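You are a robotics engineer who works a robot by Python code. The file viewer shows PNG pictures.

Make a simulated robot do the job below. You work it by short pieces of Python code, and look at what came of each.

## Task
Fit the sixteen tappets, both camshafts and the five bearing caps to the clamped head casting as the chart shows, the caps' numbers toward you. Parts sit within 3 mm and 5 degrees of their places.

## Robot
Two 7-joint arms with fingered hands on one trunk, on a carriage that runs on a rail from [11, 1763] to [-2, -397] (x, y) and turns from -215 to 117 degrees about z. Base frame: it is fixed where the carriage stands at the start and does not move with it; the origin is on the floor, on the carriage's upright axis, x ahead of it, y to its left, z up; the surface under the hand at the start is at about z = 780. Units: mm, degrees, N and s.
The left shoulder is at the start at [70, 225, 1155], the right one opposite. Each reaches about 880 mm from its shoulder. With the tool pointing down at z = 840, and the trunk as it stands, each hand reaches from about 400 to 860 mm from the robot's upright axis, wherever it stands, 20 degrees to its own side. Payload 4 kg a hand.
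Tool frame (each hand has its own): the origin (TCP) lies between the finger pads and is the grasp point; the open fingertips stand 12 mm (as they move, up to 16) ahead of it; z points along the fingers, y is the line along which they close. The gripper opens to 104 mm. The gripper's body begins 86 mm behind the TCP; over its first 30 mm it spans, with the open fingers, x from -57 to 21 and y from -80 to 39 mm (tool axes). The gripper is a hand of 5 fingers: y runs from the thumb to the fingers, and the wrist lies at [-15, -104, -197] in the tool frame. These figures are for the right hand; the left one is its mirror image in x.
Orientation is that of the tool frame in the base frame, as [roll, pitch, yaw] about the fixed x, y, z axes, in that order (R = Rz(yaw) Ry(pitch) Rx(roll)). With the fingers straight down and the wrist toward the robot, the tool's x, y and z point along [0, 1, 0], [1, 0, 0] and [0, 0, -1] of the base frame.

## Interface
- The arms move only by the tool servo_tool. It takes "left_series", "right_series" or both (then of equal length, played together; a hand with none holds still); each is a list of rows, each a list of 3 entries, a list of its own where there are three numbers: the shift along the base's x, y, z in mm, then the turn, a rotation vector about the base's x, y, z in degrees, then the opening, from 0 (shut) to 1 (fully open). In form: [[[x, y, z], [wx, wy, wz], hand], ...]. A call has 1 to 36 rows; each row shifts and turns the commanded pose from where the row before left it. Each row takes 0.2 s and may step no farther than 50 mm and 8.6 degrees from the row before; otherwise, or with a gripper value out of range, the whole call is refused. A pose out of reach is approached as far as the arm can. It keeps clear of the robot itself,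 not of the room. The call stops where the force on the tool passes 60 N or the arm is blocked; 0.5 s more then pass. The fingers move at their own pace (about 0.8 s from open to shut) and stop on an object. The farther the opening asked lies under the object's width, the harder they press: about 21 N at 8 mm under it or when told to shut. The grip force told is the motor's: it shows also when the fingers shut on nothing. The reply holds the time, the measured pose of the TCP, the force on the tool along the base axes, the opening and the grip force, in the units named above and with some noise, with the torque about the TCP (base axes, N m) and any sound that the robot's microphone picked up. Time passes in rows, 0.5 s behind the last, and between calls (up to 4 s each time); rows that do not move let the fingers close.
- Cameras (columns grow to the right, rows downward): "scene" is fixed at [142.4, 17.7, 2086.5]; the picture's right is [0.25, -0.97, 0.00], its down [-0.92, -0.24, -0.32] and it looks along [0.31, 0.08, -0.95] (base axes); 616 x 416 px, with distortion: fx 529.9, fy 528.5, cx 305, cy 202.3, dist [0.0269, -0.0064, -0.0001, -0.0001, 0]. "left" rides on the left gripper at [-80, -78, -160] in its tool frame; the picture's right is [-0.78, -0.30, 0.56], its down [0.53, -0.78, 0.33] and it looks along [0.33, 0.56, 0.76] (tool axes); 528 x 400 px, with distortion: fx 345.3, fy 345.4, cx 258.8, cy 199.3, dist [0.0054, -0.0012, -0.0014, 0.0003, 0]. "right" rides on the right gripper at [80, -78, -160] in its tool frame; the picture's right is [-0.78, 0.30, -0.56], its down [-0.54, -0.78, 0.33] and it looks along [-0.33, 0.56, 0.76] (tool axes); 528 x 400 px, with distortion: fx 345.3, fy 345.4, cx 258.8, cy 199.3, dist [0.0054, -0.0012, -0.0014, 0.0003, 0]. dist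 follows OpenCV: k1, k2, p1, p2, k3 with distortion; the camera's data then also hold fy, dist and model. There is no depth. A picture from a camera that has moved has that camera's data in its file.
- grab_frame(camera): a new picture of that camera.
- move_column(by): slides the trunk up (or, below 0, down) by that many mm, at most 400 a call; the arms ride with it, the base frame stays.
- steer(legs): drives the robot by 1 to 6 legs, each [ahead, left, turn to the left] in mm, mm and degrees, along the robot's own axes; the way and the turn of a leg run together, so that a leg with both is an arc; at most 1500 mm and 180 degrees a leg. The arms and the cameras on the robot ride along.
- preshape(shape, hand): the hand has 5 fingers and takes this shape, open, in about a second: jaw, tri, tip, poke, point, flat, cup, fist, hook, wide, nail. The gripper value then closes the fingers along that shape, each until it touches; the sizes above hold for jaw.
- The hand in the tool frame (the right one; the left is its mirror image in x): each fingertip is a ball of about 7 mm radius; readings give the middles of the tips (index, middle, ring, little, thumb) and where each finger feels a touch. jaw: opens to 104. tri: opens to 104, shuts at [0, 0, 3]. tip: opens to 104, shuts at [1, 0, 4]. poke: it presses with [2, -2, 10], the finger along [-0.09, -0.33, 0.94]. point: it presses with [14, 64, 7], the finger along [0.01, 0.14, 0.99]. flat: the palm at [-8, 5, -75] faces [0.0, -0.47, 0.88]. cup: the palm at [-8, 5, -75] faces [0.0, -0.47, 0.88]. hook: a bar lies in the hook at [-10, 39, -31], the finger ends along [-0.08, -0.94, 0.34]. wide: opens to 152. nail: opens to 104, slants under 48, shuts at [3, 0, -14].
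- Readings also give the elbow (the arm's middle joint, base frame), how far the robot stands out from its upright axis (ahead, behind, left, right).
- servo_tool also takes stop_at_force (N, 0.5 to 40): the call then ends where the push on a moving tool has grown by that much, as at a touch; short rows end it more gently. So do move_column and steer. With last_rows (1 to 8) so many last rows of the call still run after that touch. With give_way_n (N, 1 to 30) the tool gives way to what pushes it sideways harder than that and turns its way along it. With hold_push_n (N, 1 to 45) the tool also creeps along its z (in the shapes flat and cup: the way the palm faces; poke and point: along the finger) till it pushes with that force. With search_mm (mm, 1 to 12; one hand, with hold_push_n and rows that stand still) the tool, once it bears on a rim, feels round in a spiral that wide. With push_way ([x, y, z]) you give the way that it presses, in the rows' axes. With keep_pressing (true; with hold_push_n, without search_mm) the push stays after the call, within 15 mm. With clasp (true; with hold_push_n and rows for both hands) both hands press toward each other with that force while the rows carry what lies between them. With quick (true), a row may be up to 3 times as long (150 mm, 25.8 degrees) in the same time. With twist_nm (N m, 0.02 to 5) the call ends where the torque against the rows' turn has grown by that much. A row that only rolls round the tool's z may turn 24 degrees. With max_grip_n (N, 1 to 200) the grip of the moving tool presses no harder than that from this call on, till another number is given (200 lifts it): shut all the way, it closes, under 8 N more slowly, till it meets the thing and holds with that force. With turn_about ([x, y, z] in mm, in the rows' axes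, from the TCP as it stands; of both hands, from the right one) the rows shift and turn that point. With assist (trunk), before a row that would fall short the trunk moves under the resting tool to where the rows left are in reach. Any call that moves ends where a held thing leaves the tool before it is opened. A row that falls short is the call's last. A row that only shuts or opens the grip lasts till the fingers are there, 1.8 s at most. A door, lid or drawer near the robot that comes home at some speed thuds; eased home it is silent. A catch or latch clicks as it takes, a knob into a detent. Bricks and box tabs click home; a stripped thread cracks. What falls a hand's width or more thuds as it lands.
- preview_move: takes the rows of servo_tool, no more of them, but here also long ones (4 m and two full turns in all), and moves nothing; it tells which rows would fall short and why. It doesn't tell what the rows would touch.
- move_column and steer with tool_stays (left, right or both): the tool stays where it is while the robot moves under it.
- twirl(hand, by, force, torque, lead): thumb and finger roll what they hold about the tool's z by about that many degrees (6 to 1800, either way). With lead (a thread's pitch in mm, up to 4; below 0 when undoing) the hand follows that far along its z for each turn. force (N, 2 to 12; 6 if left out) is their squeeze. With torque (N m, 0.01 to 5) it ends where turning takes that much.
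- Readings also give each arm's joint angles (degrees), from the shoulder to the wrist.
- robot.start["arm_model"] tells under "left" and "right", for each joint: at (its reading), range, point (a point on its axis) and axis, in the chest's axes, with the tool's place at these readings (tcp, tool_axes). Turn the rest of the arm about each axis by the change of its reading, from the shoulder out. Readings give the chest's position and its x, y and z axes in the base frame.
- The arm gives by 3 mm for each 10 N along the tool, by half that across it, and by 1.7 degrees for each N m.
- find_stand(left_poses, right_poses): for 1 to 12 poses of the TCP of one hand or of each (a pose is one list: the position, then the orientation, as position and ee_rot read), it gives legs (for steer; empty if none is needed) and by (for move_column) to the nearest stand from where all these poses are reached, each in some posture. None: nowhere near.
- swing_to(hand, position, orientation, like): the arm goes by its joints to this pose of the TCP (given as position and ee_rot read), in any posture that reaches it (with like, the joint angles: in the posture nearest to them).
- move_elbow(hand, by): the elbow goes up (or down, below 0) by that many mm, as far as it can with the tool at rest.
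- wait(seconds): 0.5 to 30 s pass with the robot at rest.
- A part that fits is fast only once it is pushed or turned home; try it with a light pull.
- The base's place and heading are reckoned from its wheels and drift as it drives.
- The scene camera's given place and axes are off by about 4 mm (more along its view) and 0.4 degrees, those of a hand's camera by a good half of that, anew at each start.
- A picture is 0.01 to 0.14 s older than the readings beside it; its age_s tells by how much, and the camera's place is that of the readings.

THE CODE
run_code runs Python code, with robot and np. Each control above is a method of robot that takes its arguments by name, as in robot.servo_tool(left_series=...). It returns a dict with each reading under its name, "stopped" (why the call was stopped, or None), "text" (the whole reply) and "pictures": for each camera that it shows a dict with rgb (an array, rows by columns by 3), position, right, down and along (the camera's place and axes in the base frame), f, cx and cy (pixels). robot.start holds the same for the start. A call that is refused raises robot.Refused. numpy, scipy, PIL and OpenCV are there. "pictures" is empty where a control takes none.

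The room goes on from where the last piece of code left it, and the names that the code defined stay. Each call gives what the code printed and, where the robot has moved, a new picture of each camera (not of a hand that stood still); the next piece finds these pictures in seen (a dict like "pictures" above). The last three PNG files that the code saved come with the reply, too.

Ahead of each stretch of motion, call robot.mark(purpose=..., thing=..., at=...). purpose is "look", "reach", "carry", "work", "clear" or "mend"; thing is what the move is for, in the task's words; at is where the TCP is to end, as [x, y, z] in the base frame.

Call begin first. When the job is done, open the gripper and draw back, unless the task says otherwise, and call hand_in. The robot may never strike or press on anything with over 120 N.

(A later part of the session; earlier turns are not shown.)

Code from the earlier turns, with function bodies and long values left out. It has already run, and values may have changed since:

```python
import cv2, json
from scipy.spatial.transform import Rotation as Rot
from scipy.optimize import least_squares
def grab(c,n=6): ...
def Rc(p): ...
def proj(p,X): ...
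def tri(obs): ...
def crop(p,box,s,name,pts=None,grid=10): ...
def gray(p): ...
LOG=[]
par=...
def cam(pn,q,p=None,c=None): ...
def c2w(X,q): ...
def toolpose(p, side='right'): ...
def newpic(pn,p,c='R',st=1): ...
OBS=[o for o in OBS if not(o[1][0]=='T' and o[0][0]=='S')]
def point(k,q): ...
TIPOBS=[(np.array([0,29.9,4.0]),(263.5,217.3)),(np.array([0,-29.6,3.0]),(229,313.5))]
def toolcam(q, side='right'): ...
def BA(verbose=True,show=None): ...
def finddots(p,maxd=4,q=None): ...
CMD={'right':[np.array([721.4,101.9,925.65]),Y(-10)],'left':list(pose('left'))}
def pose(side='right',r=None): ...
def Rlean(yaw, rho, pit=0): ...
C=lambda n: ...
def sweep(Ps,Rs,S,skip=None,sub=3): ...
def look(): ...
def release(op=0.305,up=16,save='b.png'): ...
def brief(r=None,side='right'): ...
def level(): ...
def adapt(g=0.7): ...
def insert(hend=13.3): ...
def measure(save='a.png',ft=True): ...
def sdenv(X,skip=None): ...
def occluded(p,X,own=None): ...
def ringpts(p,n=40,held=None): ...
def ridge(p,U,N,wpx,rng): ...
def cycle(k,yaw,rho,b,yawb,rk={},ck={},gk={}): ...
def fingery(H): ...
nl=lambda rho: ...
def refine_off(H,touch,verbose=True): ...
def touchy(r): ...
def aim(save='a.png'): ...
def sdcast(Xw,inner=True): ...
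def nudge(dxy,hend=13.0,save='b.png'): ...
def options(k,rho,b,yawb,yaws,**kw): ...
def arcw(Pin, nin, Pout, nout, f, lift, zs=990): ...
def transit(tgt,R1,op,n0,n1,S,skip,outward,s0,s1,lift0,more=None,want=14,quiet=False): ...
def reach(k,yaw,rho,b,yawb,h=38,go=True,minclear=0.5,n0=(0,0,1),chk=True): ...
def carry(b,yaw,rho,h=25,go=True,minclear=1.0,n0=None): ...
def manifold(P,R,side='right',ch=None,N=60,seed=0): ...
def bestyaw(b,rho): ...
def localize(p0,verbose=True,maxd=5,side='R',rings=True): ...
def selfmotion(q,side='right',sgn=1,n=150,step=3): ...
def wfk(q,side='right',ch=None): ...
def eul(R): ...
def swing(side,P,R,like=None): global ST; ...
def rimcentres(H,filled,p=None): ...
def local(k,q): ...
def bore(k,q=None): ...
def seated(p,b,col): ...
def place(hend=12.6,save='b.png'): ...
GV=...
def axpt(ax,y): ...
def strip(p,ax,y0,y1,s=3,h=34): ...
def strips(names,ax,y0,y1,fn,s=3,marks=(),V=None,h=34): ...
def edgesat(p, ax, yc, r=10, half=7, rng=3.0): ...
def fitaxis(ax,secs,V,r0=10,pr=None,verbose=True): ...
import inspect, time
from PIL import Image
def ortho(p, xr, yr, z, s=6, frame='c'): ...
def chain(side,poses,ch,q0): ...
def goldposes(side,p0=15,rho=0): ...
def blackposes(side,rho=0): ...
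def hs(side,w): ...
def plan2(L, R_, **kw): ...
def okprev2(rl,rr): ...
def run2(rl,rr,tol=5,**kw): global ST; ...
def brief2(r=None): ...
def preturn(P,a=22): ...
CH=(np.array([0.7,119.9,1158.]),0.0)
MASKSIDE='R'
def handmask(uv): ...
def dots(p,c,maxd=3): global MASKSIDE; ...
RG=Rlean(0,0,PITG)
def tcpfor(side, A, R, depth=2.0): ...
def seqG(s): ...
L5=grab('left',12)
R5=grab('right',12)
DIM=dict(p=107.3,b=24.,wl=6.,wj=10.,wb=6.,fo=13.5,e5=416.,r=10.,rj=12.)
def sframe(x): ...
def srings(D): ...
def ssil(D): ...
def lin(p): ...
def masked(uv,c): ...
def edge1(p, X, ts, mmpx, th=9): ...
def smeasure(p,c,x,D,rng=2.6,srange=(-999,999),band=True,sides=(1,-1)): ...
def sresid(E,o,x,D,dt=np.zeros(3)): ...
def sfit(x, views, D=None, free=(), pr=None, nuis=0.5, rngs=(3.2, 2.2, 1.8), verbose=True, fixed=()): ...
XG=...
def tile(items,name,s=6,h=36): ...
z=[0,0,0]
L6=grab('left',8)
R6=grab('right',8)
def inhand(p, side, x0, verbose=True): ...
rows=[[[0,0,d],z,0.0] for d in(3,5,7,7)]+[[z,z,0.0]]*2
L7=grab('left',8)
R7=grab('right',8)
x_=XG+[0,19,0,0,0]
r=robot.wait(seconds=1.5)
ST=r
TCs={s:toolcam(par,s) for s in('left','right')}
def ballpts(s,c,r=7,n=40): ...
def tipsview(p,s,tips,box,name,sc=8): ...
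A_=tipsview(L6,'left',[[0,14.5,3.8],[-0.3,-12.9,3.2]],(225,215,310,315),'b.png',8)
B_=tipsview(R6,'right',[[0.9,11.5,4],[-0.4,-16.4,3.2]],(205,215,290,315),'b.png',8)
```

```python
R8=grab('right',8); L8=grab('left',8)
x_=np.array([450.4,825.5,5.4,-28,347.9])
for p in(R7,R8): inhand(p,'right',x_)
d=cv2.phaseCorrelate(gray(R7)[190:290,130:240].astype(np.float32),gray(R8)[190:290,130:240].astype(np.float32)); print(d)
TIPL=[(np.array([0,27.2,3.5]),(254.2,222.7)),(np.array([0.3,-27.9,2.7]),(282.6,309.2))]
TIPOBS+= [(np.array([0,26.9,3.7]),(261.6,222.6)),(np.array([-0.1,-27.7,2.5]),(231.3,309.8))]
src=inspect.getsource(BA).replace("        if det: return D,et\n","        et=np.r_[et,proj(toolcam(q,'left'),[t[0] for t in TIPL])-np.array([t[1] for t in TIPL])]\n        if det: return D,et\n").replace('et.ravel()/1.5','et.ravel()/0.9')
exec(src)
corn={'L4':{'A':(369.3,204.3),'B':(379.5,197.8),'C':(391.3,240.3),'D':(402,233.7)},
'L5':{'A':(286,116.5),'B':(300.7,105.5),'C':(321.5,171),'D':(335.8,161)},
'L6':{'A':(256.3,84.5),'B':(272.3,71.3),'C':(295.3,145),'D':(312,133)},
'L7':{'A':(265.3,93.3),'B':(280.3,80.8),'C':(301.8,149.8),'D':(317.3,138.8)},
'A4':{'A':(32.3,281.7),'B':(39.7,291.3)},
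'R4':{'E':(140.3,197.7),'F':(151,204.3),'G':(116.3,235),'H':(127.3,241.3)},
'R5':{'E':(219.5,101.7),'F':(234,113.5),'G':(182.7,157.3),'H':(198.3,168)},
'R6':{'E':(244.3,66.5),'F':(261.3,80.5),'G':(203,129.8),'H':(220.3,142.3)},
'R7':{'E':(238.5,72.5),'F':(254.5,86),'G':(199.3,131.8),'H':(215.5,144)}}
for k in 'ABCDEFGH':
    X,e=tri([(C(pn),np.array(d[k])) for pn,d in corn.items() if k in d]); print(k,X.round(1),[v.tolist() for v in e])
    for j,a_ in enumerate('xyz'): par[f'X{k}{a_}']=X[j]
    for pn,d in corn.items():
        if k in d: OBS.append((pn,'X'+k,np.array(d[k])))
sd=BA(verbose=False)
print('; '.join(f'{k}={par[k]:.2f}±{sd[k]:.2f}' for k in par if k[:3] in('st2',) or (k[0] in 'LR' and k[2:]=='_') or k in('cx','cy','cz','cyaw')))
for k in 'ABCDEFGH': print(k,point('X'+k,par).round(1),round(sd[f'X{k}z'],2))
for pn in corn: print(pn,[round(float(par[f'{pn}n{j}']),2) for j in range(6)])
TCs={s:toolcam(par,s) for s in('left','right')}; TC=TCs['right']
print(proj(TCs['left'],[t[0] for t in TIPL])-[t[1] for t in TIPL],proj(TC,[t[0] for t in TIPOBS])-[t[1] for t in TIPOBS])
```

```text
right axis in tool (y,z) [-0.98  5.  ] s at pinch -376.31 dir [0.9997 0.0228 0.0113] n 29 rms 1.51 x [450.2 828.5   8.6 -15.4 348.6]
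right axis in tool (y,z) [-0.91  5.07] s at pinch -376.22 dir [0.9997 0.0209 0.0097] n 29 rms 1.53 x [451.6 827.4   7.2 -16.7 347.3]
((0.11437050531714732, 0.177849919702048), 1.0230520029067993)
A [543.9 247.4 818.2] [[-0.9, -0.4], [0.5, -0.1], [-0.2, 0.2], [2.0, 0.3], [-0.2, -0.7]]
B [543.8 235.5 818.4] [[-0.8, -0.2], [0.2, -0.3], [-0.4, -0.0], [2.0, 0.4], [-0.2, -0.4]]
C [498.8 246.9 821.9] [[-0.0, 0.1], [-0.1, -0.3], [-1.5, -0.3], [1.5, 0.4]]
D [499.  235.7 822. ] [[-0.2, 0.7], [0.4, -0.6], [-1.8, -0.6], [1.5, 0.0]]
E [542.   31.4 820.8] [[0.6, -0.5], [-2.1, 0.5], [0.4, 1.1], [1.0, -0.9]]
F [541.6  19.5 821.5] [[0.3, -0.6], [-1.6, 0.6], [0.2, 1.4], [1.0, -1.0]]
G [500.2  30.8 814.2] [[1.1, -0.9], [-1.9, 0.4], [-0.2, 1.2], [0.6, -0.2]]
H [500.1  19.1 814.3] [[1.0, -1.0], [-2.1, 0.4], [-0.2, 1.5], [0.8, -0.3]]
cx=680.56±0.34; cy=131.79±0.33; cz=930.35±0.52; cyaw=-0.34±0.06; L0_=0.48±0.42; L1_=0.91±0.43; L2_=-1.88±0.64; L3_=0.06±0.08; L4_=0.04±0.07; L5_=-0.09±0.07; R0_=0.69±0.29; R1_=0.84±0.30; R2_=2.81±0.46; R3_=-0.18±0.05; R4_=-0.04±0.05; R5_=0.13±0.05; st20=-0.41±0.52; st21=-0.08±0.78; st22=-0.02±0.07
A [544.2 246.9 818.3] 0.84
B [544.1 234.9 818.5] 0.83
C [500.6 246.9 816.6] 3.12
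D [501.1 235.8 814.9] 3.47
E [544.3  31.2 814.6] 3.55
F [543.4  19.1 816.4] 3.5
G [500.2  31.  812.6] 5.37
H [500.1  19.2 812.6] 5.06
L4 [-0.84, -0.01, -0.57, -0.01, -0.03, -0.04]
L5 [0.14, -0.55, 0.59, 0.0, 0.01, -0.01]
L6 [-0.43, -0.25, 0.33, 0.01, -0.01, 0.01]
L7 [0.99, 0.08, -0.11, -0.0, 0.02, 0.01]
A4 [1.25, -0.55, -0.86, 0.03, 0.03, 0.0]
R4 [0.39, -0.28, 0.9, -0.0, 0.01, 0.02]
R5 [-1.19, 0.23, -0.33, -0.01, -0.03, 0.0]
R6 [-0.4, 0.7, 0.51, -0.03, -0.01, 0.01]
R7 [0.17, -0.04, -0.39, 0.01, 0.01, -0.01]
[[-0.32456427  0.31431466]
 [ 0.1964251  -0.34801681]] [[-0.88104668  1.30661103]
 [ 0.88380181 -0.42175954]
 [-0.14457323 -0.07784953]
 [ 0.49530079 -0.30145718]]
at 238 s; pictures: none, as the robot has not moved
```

```python
ims=[ortho(p,(-115,125),(220,300),11.9,4) for p in(C('A2'),C('A3'),C('L3'),C('S5'))]
Image.fromarray(np.concatenate(ims,1)).save('a.png')
for pit in(23,28,32,36):
    R_=Rlean(0,0,pit); s_=''
    for side,y in(('left',294),('left',399),('right',-27),('right',80)):
        T=c2w([31.3,y-348+215,0],par)
        o=chain(side,[(tcpfor(side,[450,y,820],R_,5),R_),(tcpfor(side,[500,y,990],R_,5),R_),(tcpfor(side,T+[0,0,60],R_,5),R_),(tcpfor(side,T,R_,5),R_)],CH,ST[side+'_joint angles'])
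        s_+=f' | {side[0]}{y} '+' '.join(f'{m:.0f}' if e<2 else f'x{e:.0f}' for q,e,m in o)+f' j4={o[2][0][3]:.0f}'
    print(pit,s_)
```

```text
23  | l294 27 27 32 37 j4=44 | l399 28 27 32 37 j4=42 | r-27 28 31 21 22 j4=44 | r80 35 32 23 24 j4=31
28  | l294 31 26 28 31 j4=31 | l399 32 24 27 29 j4=29 | r-27 32 29 14 15 j4=32 | r80 37 31 x4 7 j4=15
32  | l294 34 25 9 14 j4=11 | l399 35 23 x3 7 j4=13 | r-27 35 28 4 6 j4=12 | r80 37 30 x20 x18 j4=4
36  | l294 34 24 x14 x13 j4=17 | l399 36 21 x19 x17 j4=2 | r-27 37 27 x16 x15 j4=2 | r80 36 28 x33 x31 j4=2
at 238 s; pictures: a.png
```

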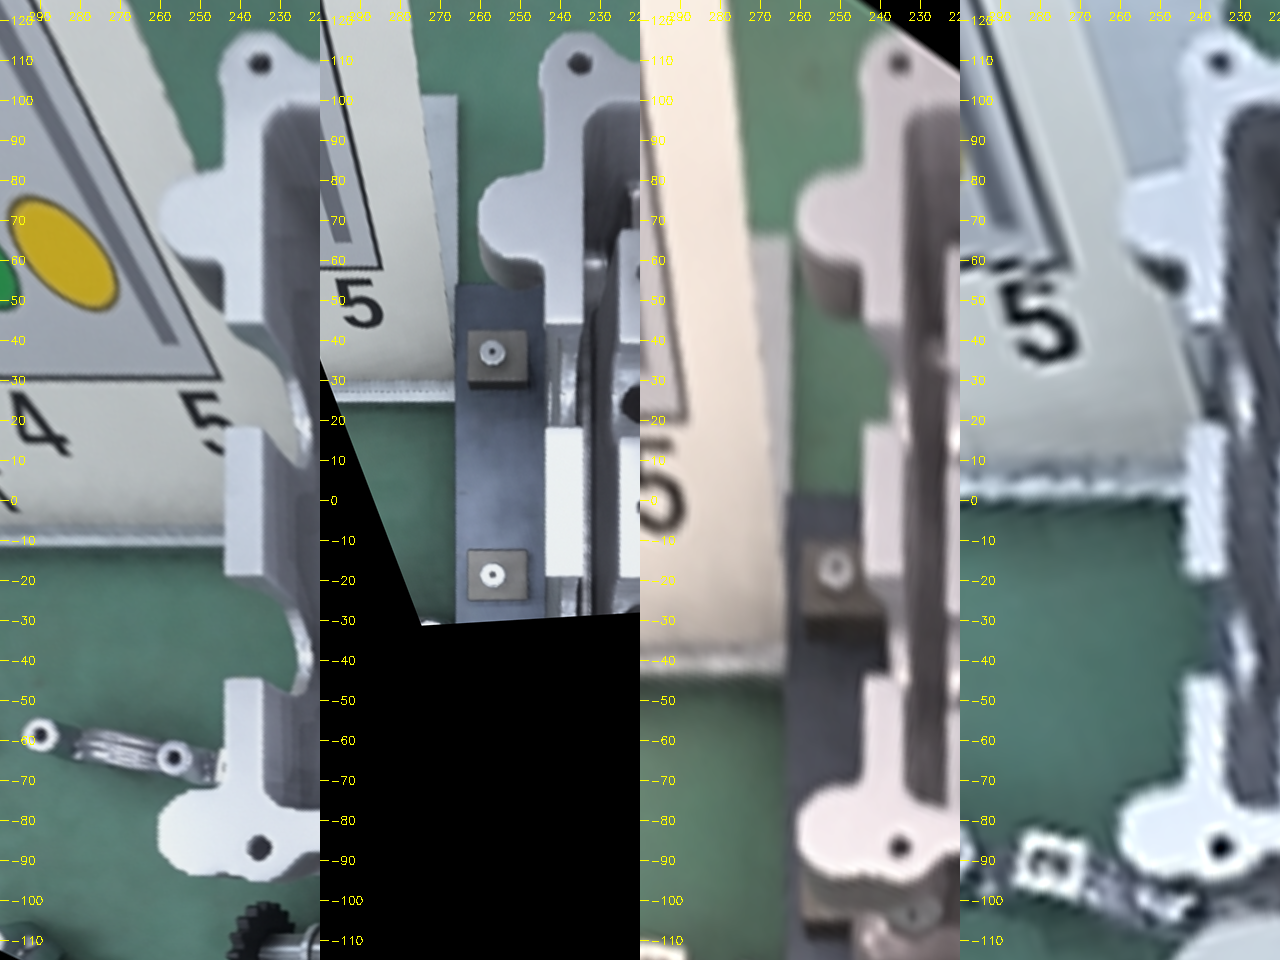

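```python
R26=Rlean(0,0,26)
axc={'left':np.array([452.9,295.8,824.6])+RG@[0,0.8,5.0],'right':np.array([452.6,-27.3,824.0])+RG@[0,-2.3,5.0]}
axc['left'][1]=299.5; axc['right'][1]=-22.5
D0={'left':5.5,'right':4.8}
tg={s:axc[s]-R26@[0,0,3.5-D0[s]] for s in axc}; print(axc,tg)
def rowsfrom(side,seq):
    # seq: (P,R,opening) per row
    P0,R0_=pose(side); rows=[]
    for P1,R1,o in seq:
        rows.append([(np.array(P1)-P0).round(3).tolist(),np.degrees(Rot.from_matrix(R1@R0_.T).as_rotvec()).round(3).tolist(),float(o)]); P0,R0_=np.array(P1,float),R1
    return rows
PLn,RLn=pose('left'); PRn,RRn=pose('right')
Rm_=Rlean(0,0,24.5)
sl=[(PLn+[0,0,2],RLn,0.33)]*4+[(PLn*.65+tg['left']*.35+[1.5,0,0],Rm_,0.33),(PLn*.3+tg['left']*.7+[1,0,0],R26,0.33),(tg['left'],R26,0.33),(tg['left'],R26,0.33),(tg['left'],R26,0.33),(tg['left'],R26,0.0),(tg['left'],R26,0.0)]
dn=PRn+[0.3,0,-10.5]
sr=[(PRn+[0,0,-3],RRn,0),(PRn+[0,0,-6.5],RRn,0),(PRn+[0,0,-9],RRn,0),(dn,RRn,0),(dn,RRn,0.3),(dn,RRn,0.3),(dn*.5+tg['right']*.5,Rm_,0.3),(tg['right'],R26,0.3),(tg['right'],R26,0.3),(tg['right'],R26,0),(tg['right'],R26,0)]
robot.mark(purpose='mend',thing='gold-gear camshaft',at=tg['right'].round().tolist())
r=run2(rowsfrom('left',sl),rowsfrom('right',sr)); brief2(); print(r['left_fingertips'],r['right_fingertips'])
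L9=grab('left',8); R9=grab('right',8)
crop(L9,(200,190,340,330),5,'a.png'); crop(R9,(180,190,320,330),5,'b.png')
Image.fromarray(np.concatenate([np.array(Image.open('a.png')),np.array(Image.open('b.png'))],1)).save('a.png')
import os; os.remove('b.png')
```

```text
{'left': array([451.68274824, 299.5       , 819.68489083]), 'right': array([448.52918319, -22.5       , 820.29615733])} {'left': array([450.80600595, 299.5       , 817.88730274]), 'right': array([447.9593007 , -22.5       , 819.12772507])}
stop None t 241.9
  left P [447.9, 301.7, 814.5] [-154.0, 0.3, 89.8] cmd [450.8 299.5 817.9] F [-3.3, 0.2, -1.4] T [-0.01, 0.01, 0.02] w 13.7 g 20.7 q [69.5, 50.7, -87.1, 114.6, 62.7, -78.8, 65.9]
  right P [448.0, -22.4, 819.4] [-154.2, -0.1, 90.3] cmd [448.  -22.5 819.1] F [0.0, -0.5, 0.2] T [-0.01, -0.03, 0.01] w 12.1 g 21.0 q [74.5, 44.5, -92.4, 114.0, -116.3, 78.7, -107.9]
   * left_mean force [-0.68, 0.09, 0.21]
   * left_touch [[-1.6, 8.1, -0.9], None, None, None, [-0.1, -8.3, -2.1]]
   * right_mean force [-0.36, -0.5, -0.07]
   * right_touch [[1.4, 9.8, 3.6], None, None, None, [-0.7, -9.7, 2.0]]
[[-1.9, 10.5, 3.1], [9.1, -2.9, -54.1], [25.0, -6.5, -61.6], [36.7, -7.0, -67.0], [0.0, -12.1, 1.9]] [[0.9, 13.8, 4.3], [-8.8, -3.2, -58.6], [-25.8, -4.2, -64.9], [-36.9, -5.7, -69.7], [0.2, -13.2, 3.2]]
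at 242 s; pictures: scene, right, left, a.png
```

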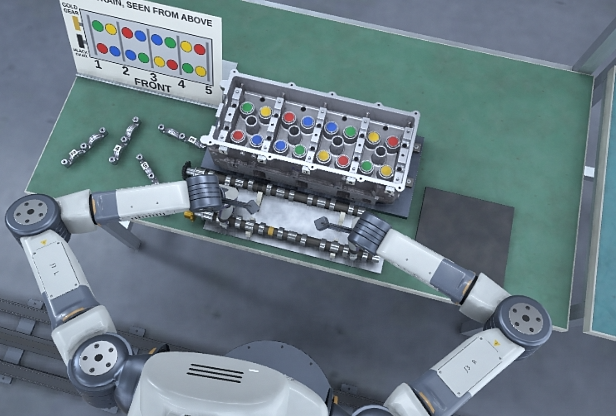

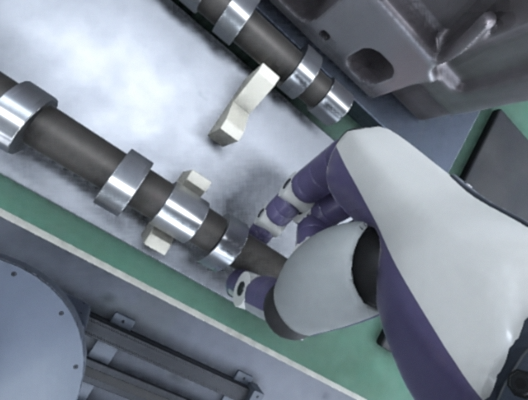

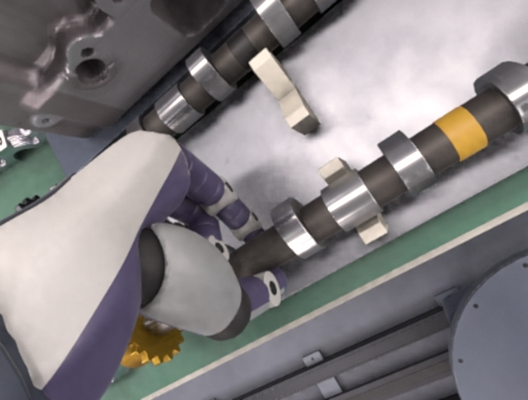

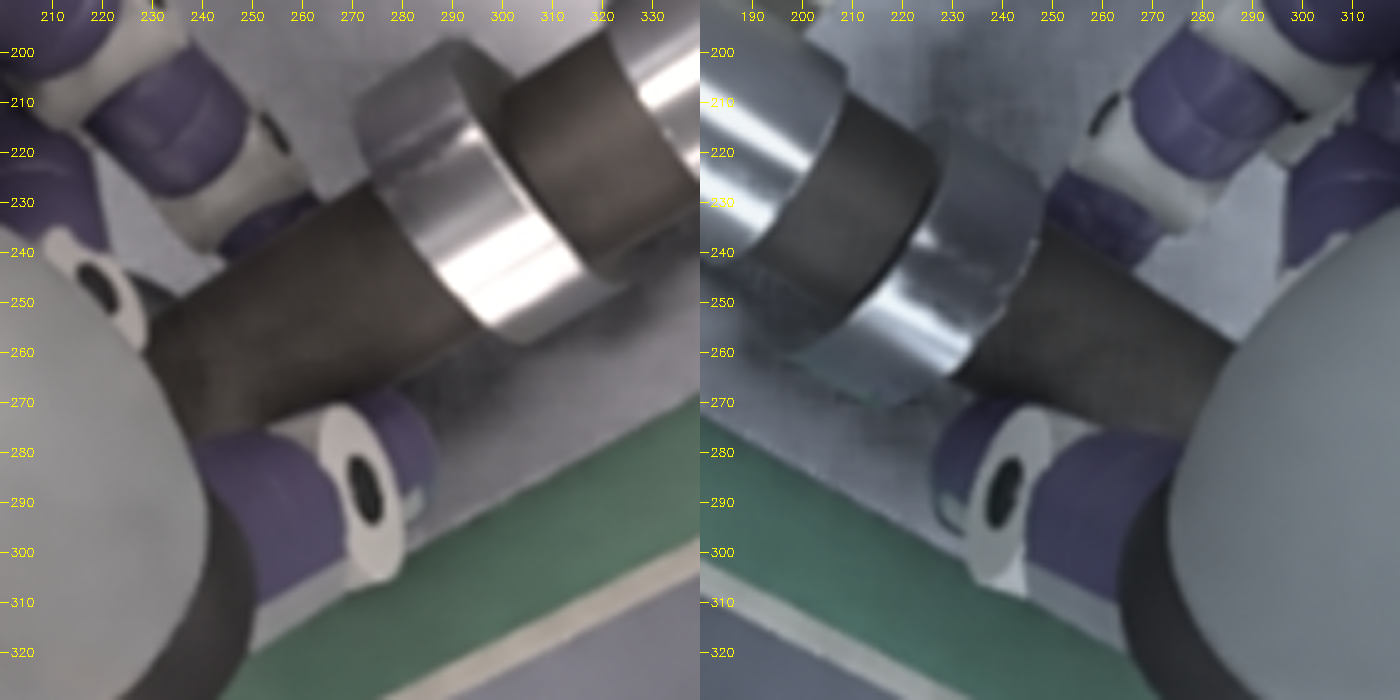

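```python
robot.mark(purpose='carry',thing='gold-gear camshaft',at=(CMD['right'][0]+[0,0,22]).round().tolist())
rows=[[[0,0,d],z,0.0] for d in(3,5,7,7)]+[[z,z,0.0]]*4
r=run2(rows,rows,tol=12); brief2(); print(r['left_fingertips'],r['right_fingertips'])
L10=grab('left',8); R10=grab('right',8)
def pair(pl,pr,name='a.png',bl=(200,190,340,330),br=(180,190,320,330),s=5):
    crop(pl,bl,s,name); A_=np.array(Image.open(name)); crop(pr,br,s,name); B_=np.array(Image.open(name))
    Image.fromarray(np.concatenate([A_,B_],1)).save(name)
pair(L10,R10)
```

```text
stop None t 244.3
  left P [451.1, 300.0, 838.5] [-154.2, 0.3, 89.7] cmd [450.8 299.5 839.9] F [0.3, -0.9, -9.8] T [0.01, 0.06, 0.02] w 12.7 g 21.2 q [71.5, 51.1, -85.2, 116.0, 65.3, -81.4, 65.7]
  right P [449.0, -21.1, 840.8] [-154.1, -0.1, 90.3] cmd [448.  -22.5 841.1] F [0.0, -0.6, -5.6] T [-0.01, 0.0, -0.04] w 11.8 g 21.0 q [76.5, 45.1, -91.0, 115.3, -113.8, 80.9, -108.0]
   * left_mean force [-0.11, -0.28, -9.59]
   * left_touch [[-1.1, 11.3, -1.0], None, None, None, [0.5, -6.7, -1.8]]
   * right_mean force [-0.03, 0.41, -6.05]
   * right_touch [[0.8, 11.0, 3.3], None, None, None, [0.2, -8.3, 2.3]]
[[-1.4, 11.4, 3.4], [8.9, -2.2, -58.8], [25.6, -5.1, -65.2], [36.6, -6.3, -70.0], [-0.6, -10.8, 2.4]] [[0.9, 13.8, 4.3], [-9.0, -2.1, -58.2], [-25.1, -4.0, -65.8], [-36.8, -4.5, -71.3], [0.2, -13.2, 3.2]]
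at 244 s; pictures: scene, right, left, a.png
```

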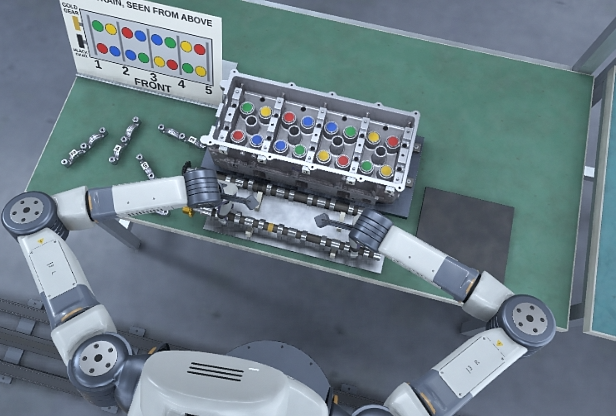

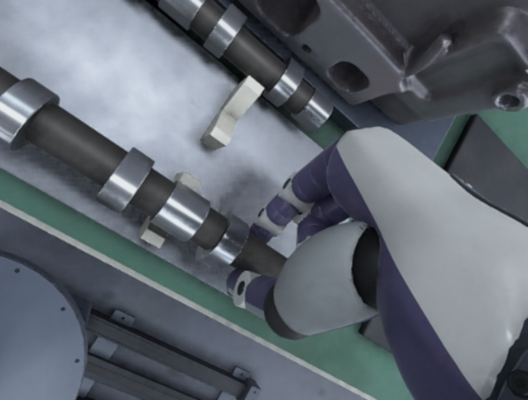

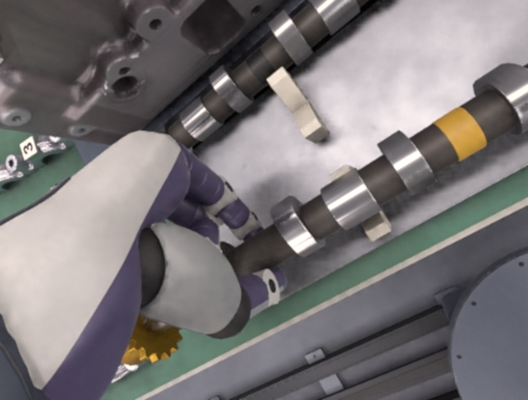

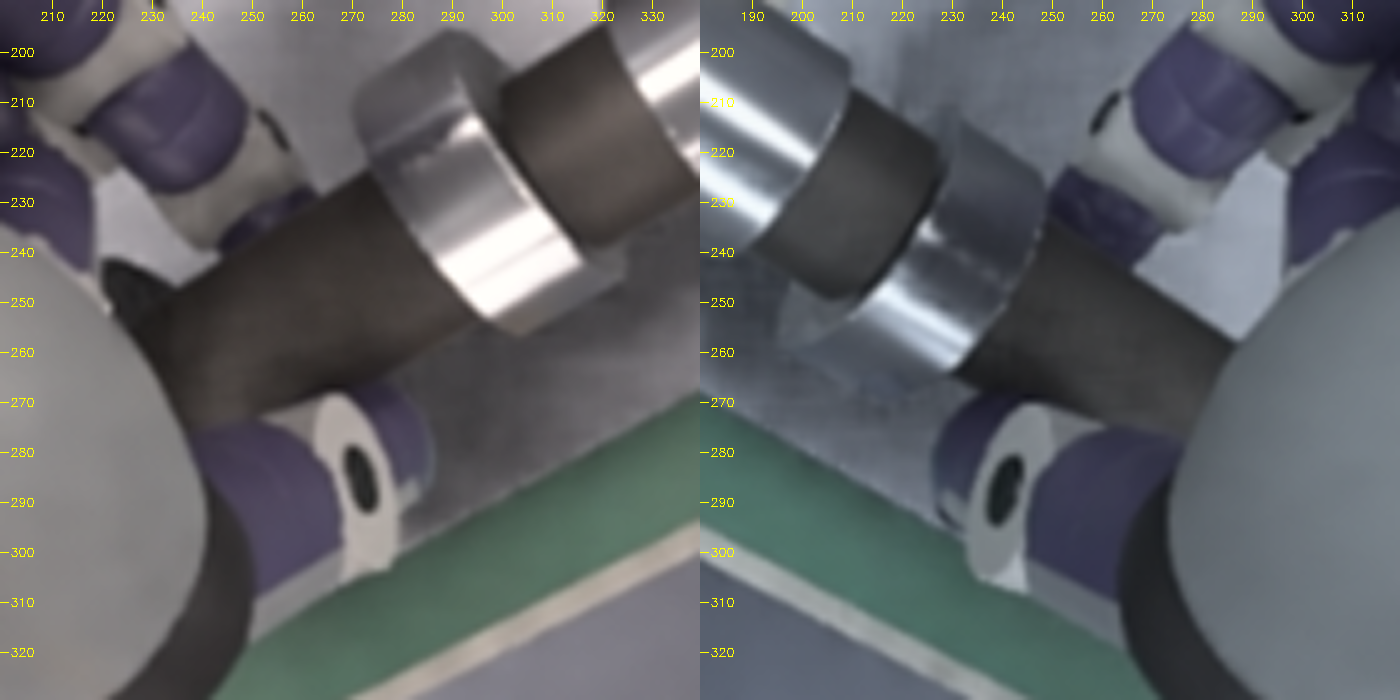

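```python
def carry2(offs,**kw):
    return plan2(dict(wps=[CMD['left'][0]+o for o in offs]),dict(wps=[CMD['right'][0]+o for o in offs]),**kw)
offs=[np.array(o,float) for o in([10,0,150],[245,-1.3,150],[262,-1.3,116])]
a,b=carry2(offs,vmax=32,acc=8,rad=55,op=0.0)
print(len(a[0]),sweep(a[1],a[2],hs('left',12)),sweep(b[1],b[2],hs('right',16)))
print((a[1]+[0,0,4]).round()[:,[0,2]].tolist())
ok=okprev2(a[0],b[0]); print(ok)
if ok:
    robot.mark(purpose='carry',thing='gold-gear camshaft',at=b[1][-1].round().tolist())
    r=run2(a[0]+[[z,z,0.0]]*2,b[0]+[[z,z,0.0]]*2,tol=12); brief2(); print(r['left_fingertips'],r['right_fingertips'])
    L11=grab('left',8); R11=grab('right',8); S7=grab('scene',8)
    crop(L11,(0,0,528,400),2.4,'a.png',grid=20); crop(R11,(0,0,528,400),2.4,'b.png',grid=20); crop(S7,(190,60,430,210),5.5,'c.png',grid=20)
```

```text
17 {'shaft': (-9.7, 0)} {'shaft': (-9.4, 0)}
[[451.0, 844.0], [451.0, 849.0], [452.0, 862.0], [453.0, 882.0], [455.0, 909.0], [457.0, 939.0], [465.0, 968.0], [486.0, 988.0], [515.0, 994.0], [544.0, 994.0], [574.0, 994.0], [604.0, 994.0], [634.0, 994.0], [664.0, 993.0], [689.0, 986.0], [705.0, 974.0], [711.0, 964.0], [713.0, 960.0]]
True
stop None t 249.1
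  left P [711.8, 300.4, 955.1] [-154.1, 0.3, 89.8] cmd [712.8 298.2 955.9] F [-0.3, 1.2, -9.2] T [0.02, 0.05, 0.03] w 12.7 g 20.9 q [87.9, 16.7, -77.8, 40.7, 75.7, -85.6, 23.1]
  right P [710.9, -23.9, 957.2] [-154.1, 0.0, 90.4] cmd [710.  -23.8 957.1] F [0.1, -2.8, -6.5] T [0.02, 0.02, -0.05] w 11.8 g 21.4 q [90.1, 13.1, -84.3, 39.9, -99.2, 83.7, -153.6]
   * left_mean force [0.05, 0.95, -9.63]
   * left_touch [[-2.4, 12.3, -2.1], None, None, None, [-0.6, -7.4, -3.0]]
   * right_mean force [0.07, -0.81, -6.39]
   * right_touch [[1.4, 10.8, 3.0], None, None, None, [0.9, -8.2, 1.9]]
[[-1.5, 12.0, 3.0], [8.9, -2.2, -58.8], [25.6, -5.1, -65.2], [36.6, -6.3, -70.0], [-0.5, -9.8, 0.2]] [[0.9, 13.8, 4.3], [-9.0, -2.1, -58.2], [-25.1, -4.0, -65.8], [-36.8, -4.5, -71.3], [0.2, -13.2, 3.2]]
at 249 s; pictures: scene, right, left, a.png, b.png, c.png
```

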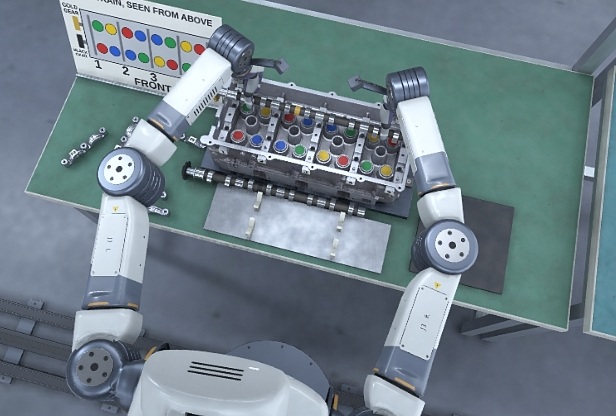

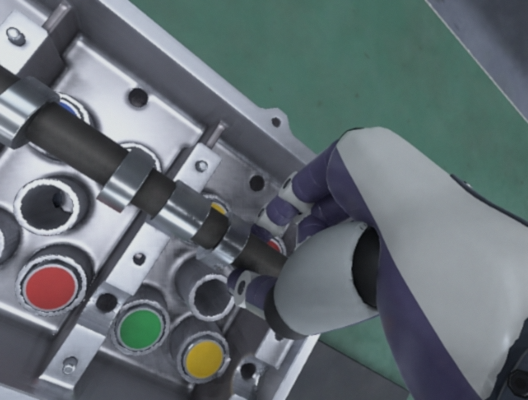

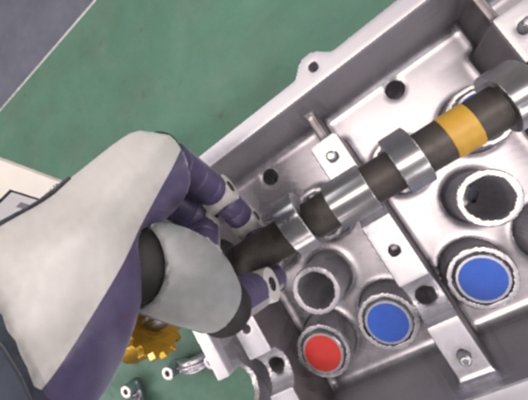

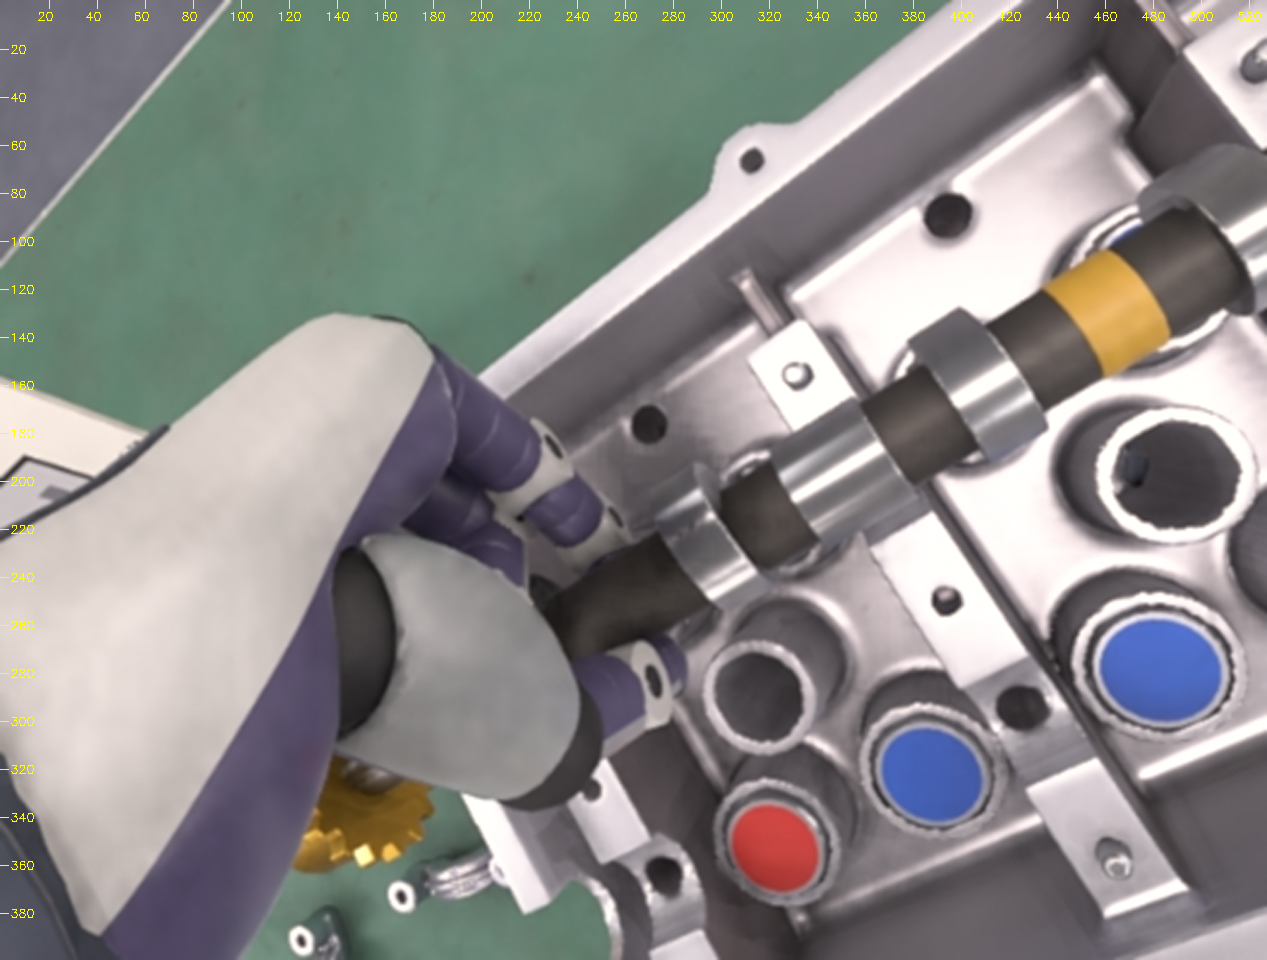

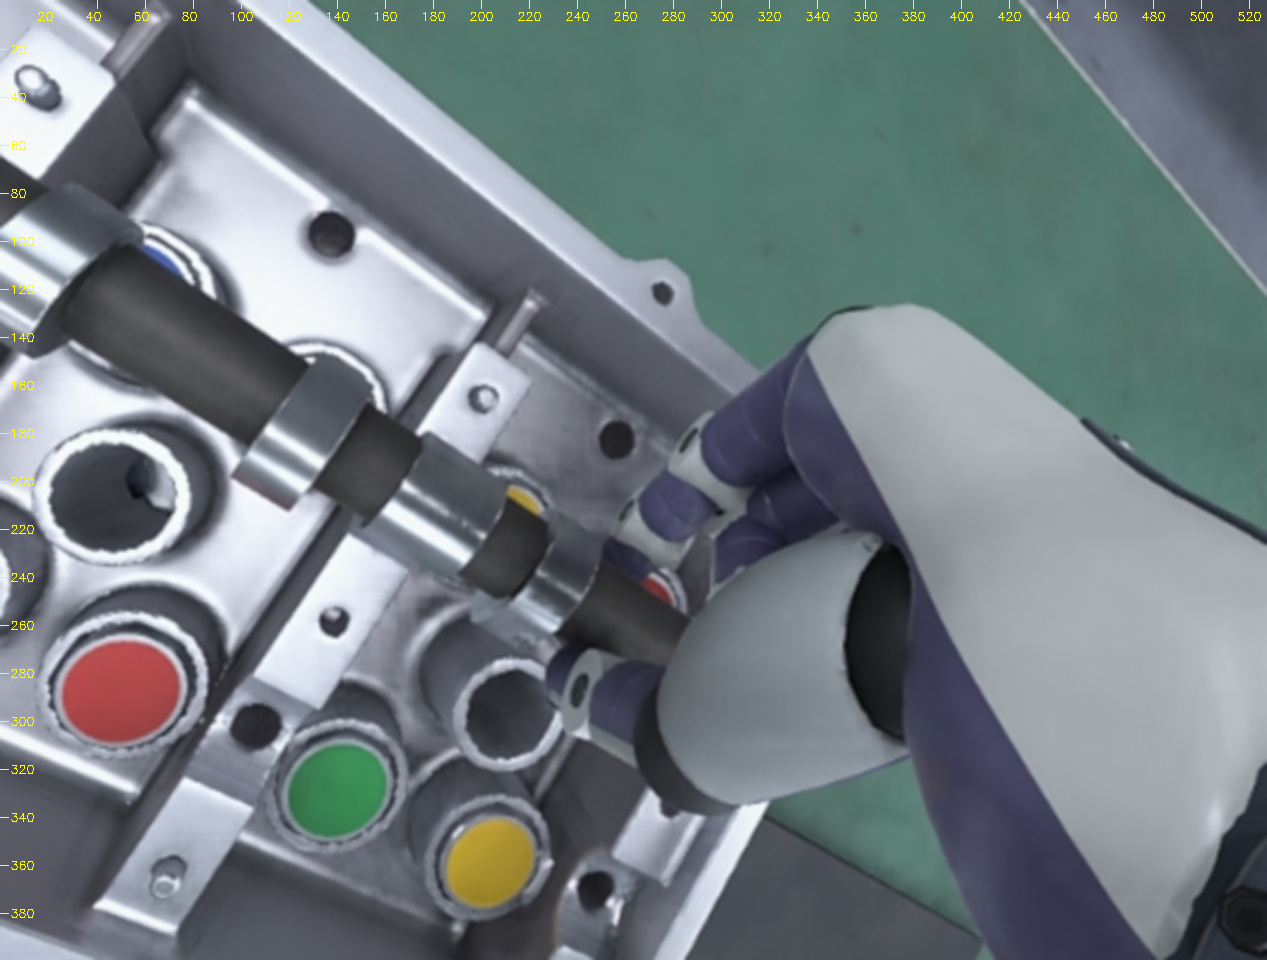

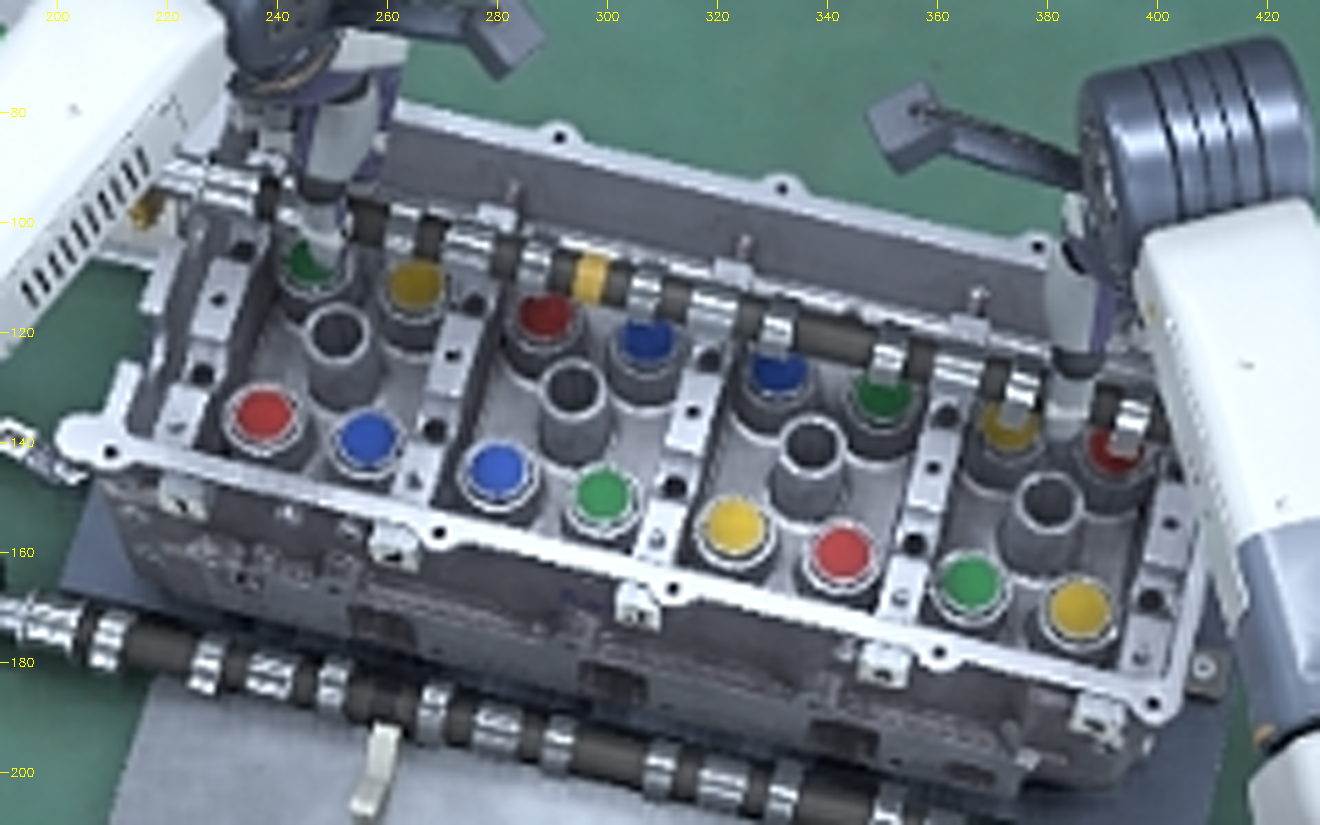

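```python
def loc2(p,c,maxd=6,excl=(),verbose=True,extra=None):
    # camera pose from casting dots only (plus priors from the readings)
    global MASKSIDE
    side='right' if c=='R' else 'left'
    p.setdefault('g',gray(p)); pc=cam(None,par,p,c); pc['g']=p['g']; Pt,Rt=toolpose(p,side)
    def mk(x):
        dR=Rot.from_rotvec(np.radians(x[3:])).as_matrix(); R=Rc(pc)@dR.T; d=dict(pc)
        d.update(position=Pt+x[:3]+dR@(pc['position']-Pt),right=R[0],down=R[1],along=R[2]); return d,dR
    x=np.zeros(6); d=pc
    for md in(maxd,3,2):
        MASKSIDE=c; D={k:v for k,v in finddots(d,md).items() if k not in excl}; MASKSIDE='R'
        X=np.array([point(k,par) for k in D]).reshape(-1,3); U=np.array(list(D.values())).reshape(-1,2)
        if extra: X=np.r_[X,[e[0] for e in extra]]; U=np.r_[U,[e[1] for e in extra]]
        f=lambda x:np.r_[((proj(mk(x)[0],X)-U)/.4).ravel(),x[:3]/1.2,x[3:]/.12]
        s=least_squares(f,x,loss='soft_l1'); x=s.x; d,dR=mk(x)
    if verbose: print('loc',c,x.round(2),list(D),(s.fun[:-6]*.4).round(1).tolist())
    return d,Pt+x[:3],dR@Rt,D
def smeasure(p,c,x,D,rng=2.6,srange=(-999,999),band=True,sides=(1,-1)):
    O,u=sframe(x); o=p['position']; E=[]; ts=np.arange(-rng,rng+.01,.1)
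    def basis(s):
        A=O+s*u; v=o-A; al=v@u; v=v-al*u; d=np.linalg.norm(v); v/=d; n=np.cross(u,v); n*=np.sign(n[0]); return A,v,n,al,d,np.linalg.norm(o-A)/p['f']
    for i,(s,sd_,kind) in enumerate(srings(D)):
        if not srange[0]<s<srange[1] or (kind=='b' and not band) or kind=='f': continue
        A,v,n,al,d,mmpx=basis(s)
        if (A-o)@Rc(p)[2]<50: continue
        if kind=='b': rk='rb'
        elif kind=='j': rk='rj'
        elif abs(al)/d<.16: rk='rl'
        else: continue
        for a_ in(-30,0,30):
            an=np.radians(a_+np.linspace(-12,12,5)); Q=A+D[rk]*(np.cos(an)[:,None]*v+np.sin(an)[:,None]*n)
            if masked(proj(p,Q[2])[0],c): continue
            t=edge1(p,Q[None]+ts[:,None,None]*u,ts,mmpx)
            if t is not None: E.append(('ring',i,rk,Q[2]+t*u,mmpx))
    for s in ssil(D):
        if not srange[0]<s<srange[1]: continue
        A,v,n,al,d,mmpx=basis(s)
        if (A-o)@Rc(p)[2]<50: continue
        for sg in sides:
            Q=A+sg*D['r']*n+np.linspace(-2,2,5)[:,None]*u
            if masked(proj(p,Q[2])[0],c): continue
            t=edge1(p,Q[None]+ts[:,None,None]*n,ts,mmpx)
            if t is not None: E.append(('sil',sg,n,Q[2]+t*n,mmpx))
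    return E
DIM.update(rb=10.1,rl=14.)
for k in('L4','R4','L3','S3','L5','R5','L6','R6'): GV[k]=C(k)
VG=[(GV[k],k[0],{}) for k in('L5','R5','L4','R4','L6','R6','L3','S3')]
XG_,D1,dtG,Es=sfit([450.5,820.5,5.5,0,348],VG,free=('p','b','wl','wj','wb','e5','r'),pr=np.array([20,20,100,.5,20]),nuis=.6)
cL,PtL,RtL,DL=loc2(L11,'L'); cR,PtR,RtR,DR_=loc2(R11,'R')
newpic('S7',S7,'S'); cS=C('S7')
def seatx(row):
    sx=31.5 if row=='B' else -31.5; A=c2w([sx,215,0],par); B=c2w([sx,-211,0],par); sl=(A[0]-B[0])/(A[1]-B[1])*1000
    return np.array([A[0]+sl*(150-A[1])/1000,par['cz'],sl,0,A[1]])
XS=seatx('B'); print('seat',XS.round(2))
x0=XS+[0,29,0,8,1]
for V in([(cL,'L',{}),(cR,'R',{})],[(cL,'L',{}),(cR,'R',{}),(cS,'S',dict(srange=(-350,-75)))]):
    x,_,dt,Es=sfit(x0,V,D=D1,nuis=.25,rngs=(4,3,2.2,2)); print('  off',(x-XS).round(2))
crop(cL,(200,60,528,330),3.8,'a.png',pts=proj(cL,[e[3] for e in Es[0]]),grid=20); crop(cR,(0,60,328,330),3.8,'b.png',pts=proj(cR,[e[3] for e in Es[1]]),grid=20)
```

```text
shaft [451.37 820.41   5.43   0.2  347.97] sd [0.24 0.6  0.64 0.55 0.36] {'p': 107.25, 'b': 23.98, 'wl': 6.05, 'wj': 9.98, 'wb': 5.94, 'e5': 415.78, 'r': 9.93}
   [(30, 0.76, [-0.3, -0.5, -0.5]), (26, 0.66, [-0.2, 0.2, 0.5]), (39, 0.6, [0.2, -0.1, -0.3]), (34, 0.34, [0.1, 0.4, 0.0]), (27, 0.79, [0.1, -0.4, -0.8]), (25, 0.77, [0.2, 0.4, 0.8]), (10, 0.34, [-0.1, -0.1, -0.0]), (89, 0.48, [-0.1, 0.1, 0.3])]
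loc L [ 0.04 -1.62 -1.23  0.03  0.06  0.09] ['P2', 'h1', 'h2', 'B2'] [0.2, -0.4, 0.1, 0.2, 0.0, 0.5, -0.2, -0.2]
loc R [-0.21  2.03 -0.75 -0.03  0.06 -0.02] ['P4', 'h3', 'h4', 'B4'] [-0.1, -0.8, -0.3, 0.8, 0.0, 0.2, 0.3, -0.1]
seat [712.17 930.35   5.98   0.   346.6 ]
shaft [716.37 959.82  13.07  19.59 346.44] sd [0.36 0.36 1.45 1.64 0.29] {}
   [(28, 1.34, [-0.3, -0.2, 0.0]), (26, 1.44, [0.3, 0.2, -0.0])]
  off [ 4.2  29.47  7.09 19.59 -0.15]
shaft [716.45 960.2   13.53  11.39 346.32] sd [0.25 0.36 1.03 1.44 0.2 ] {}
   [(28, 1.36, [-0.2, -0.3, -0.1]), (26, 1.51, [0.4, 0.1, 0.2]), (74, 0.64, [-0.0, 0.1, -0.0])]
  off [ 4.28 29.86  7.56 11.39 -0.28]
at 249 s; pictures: a.png, b.png
```

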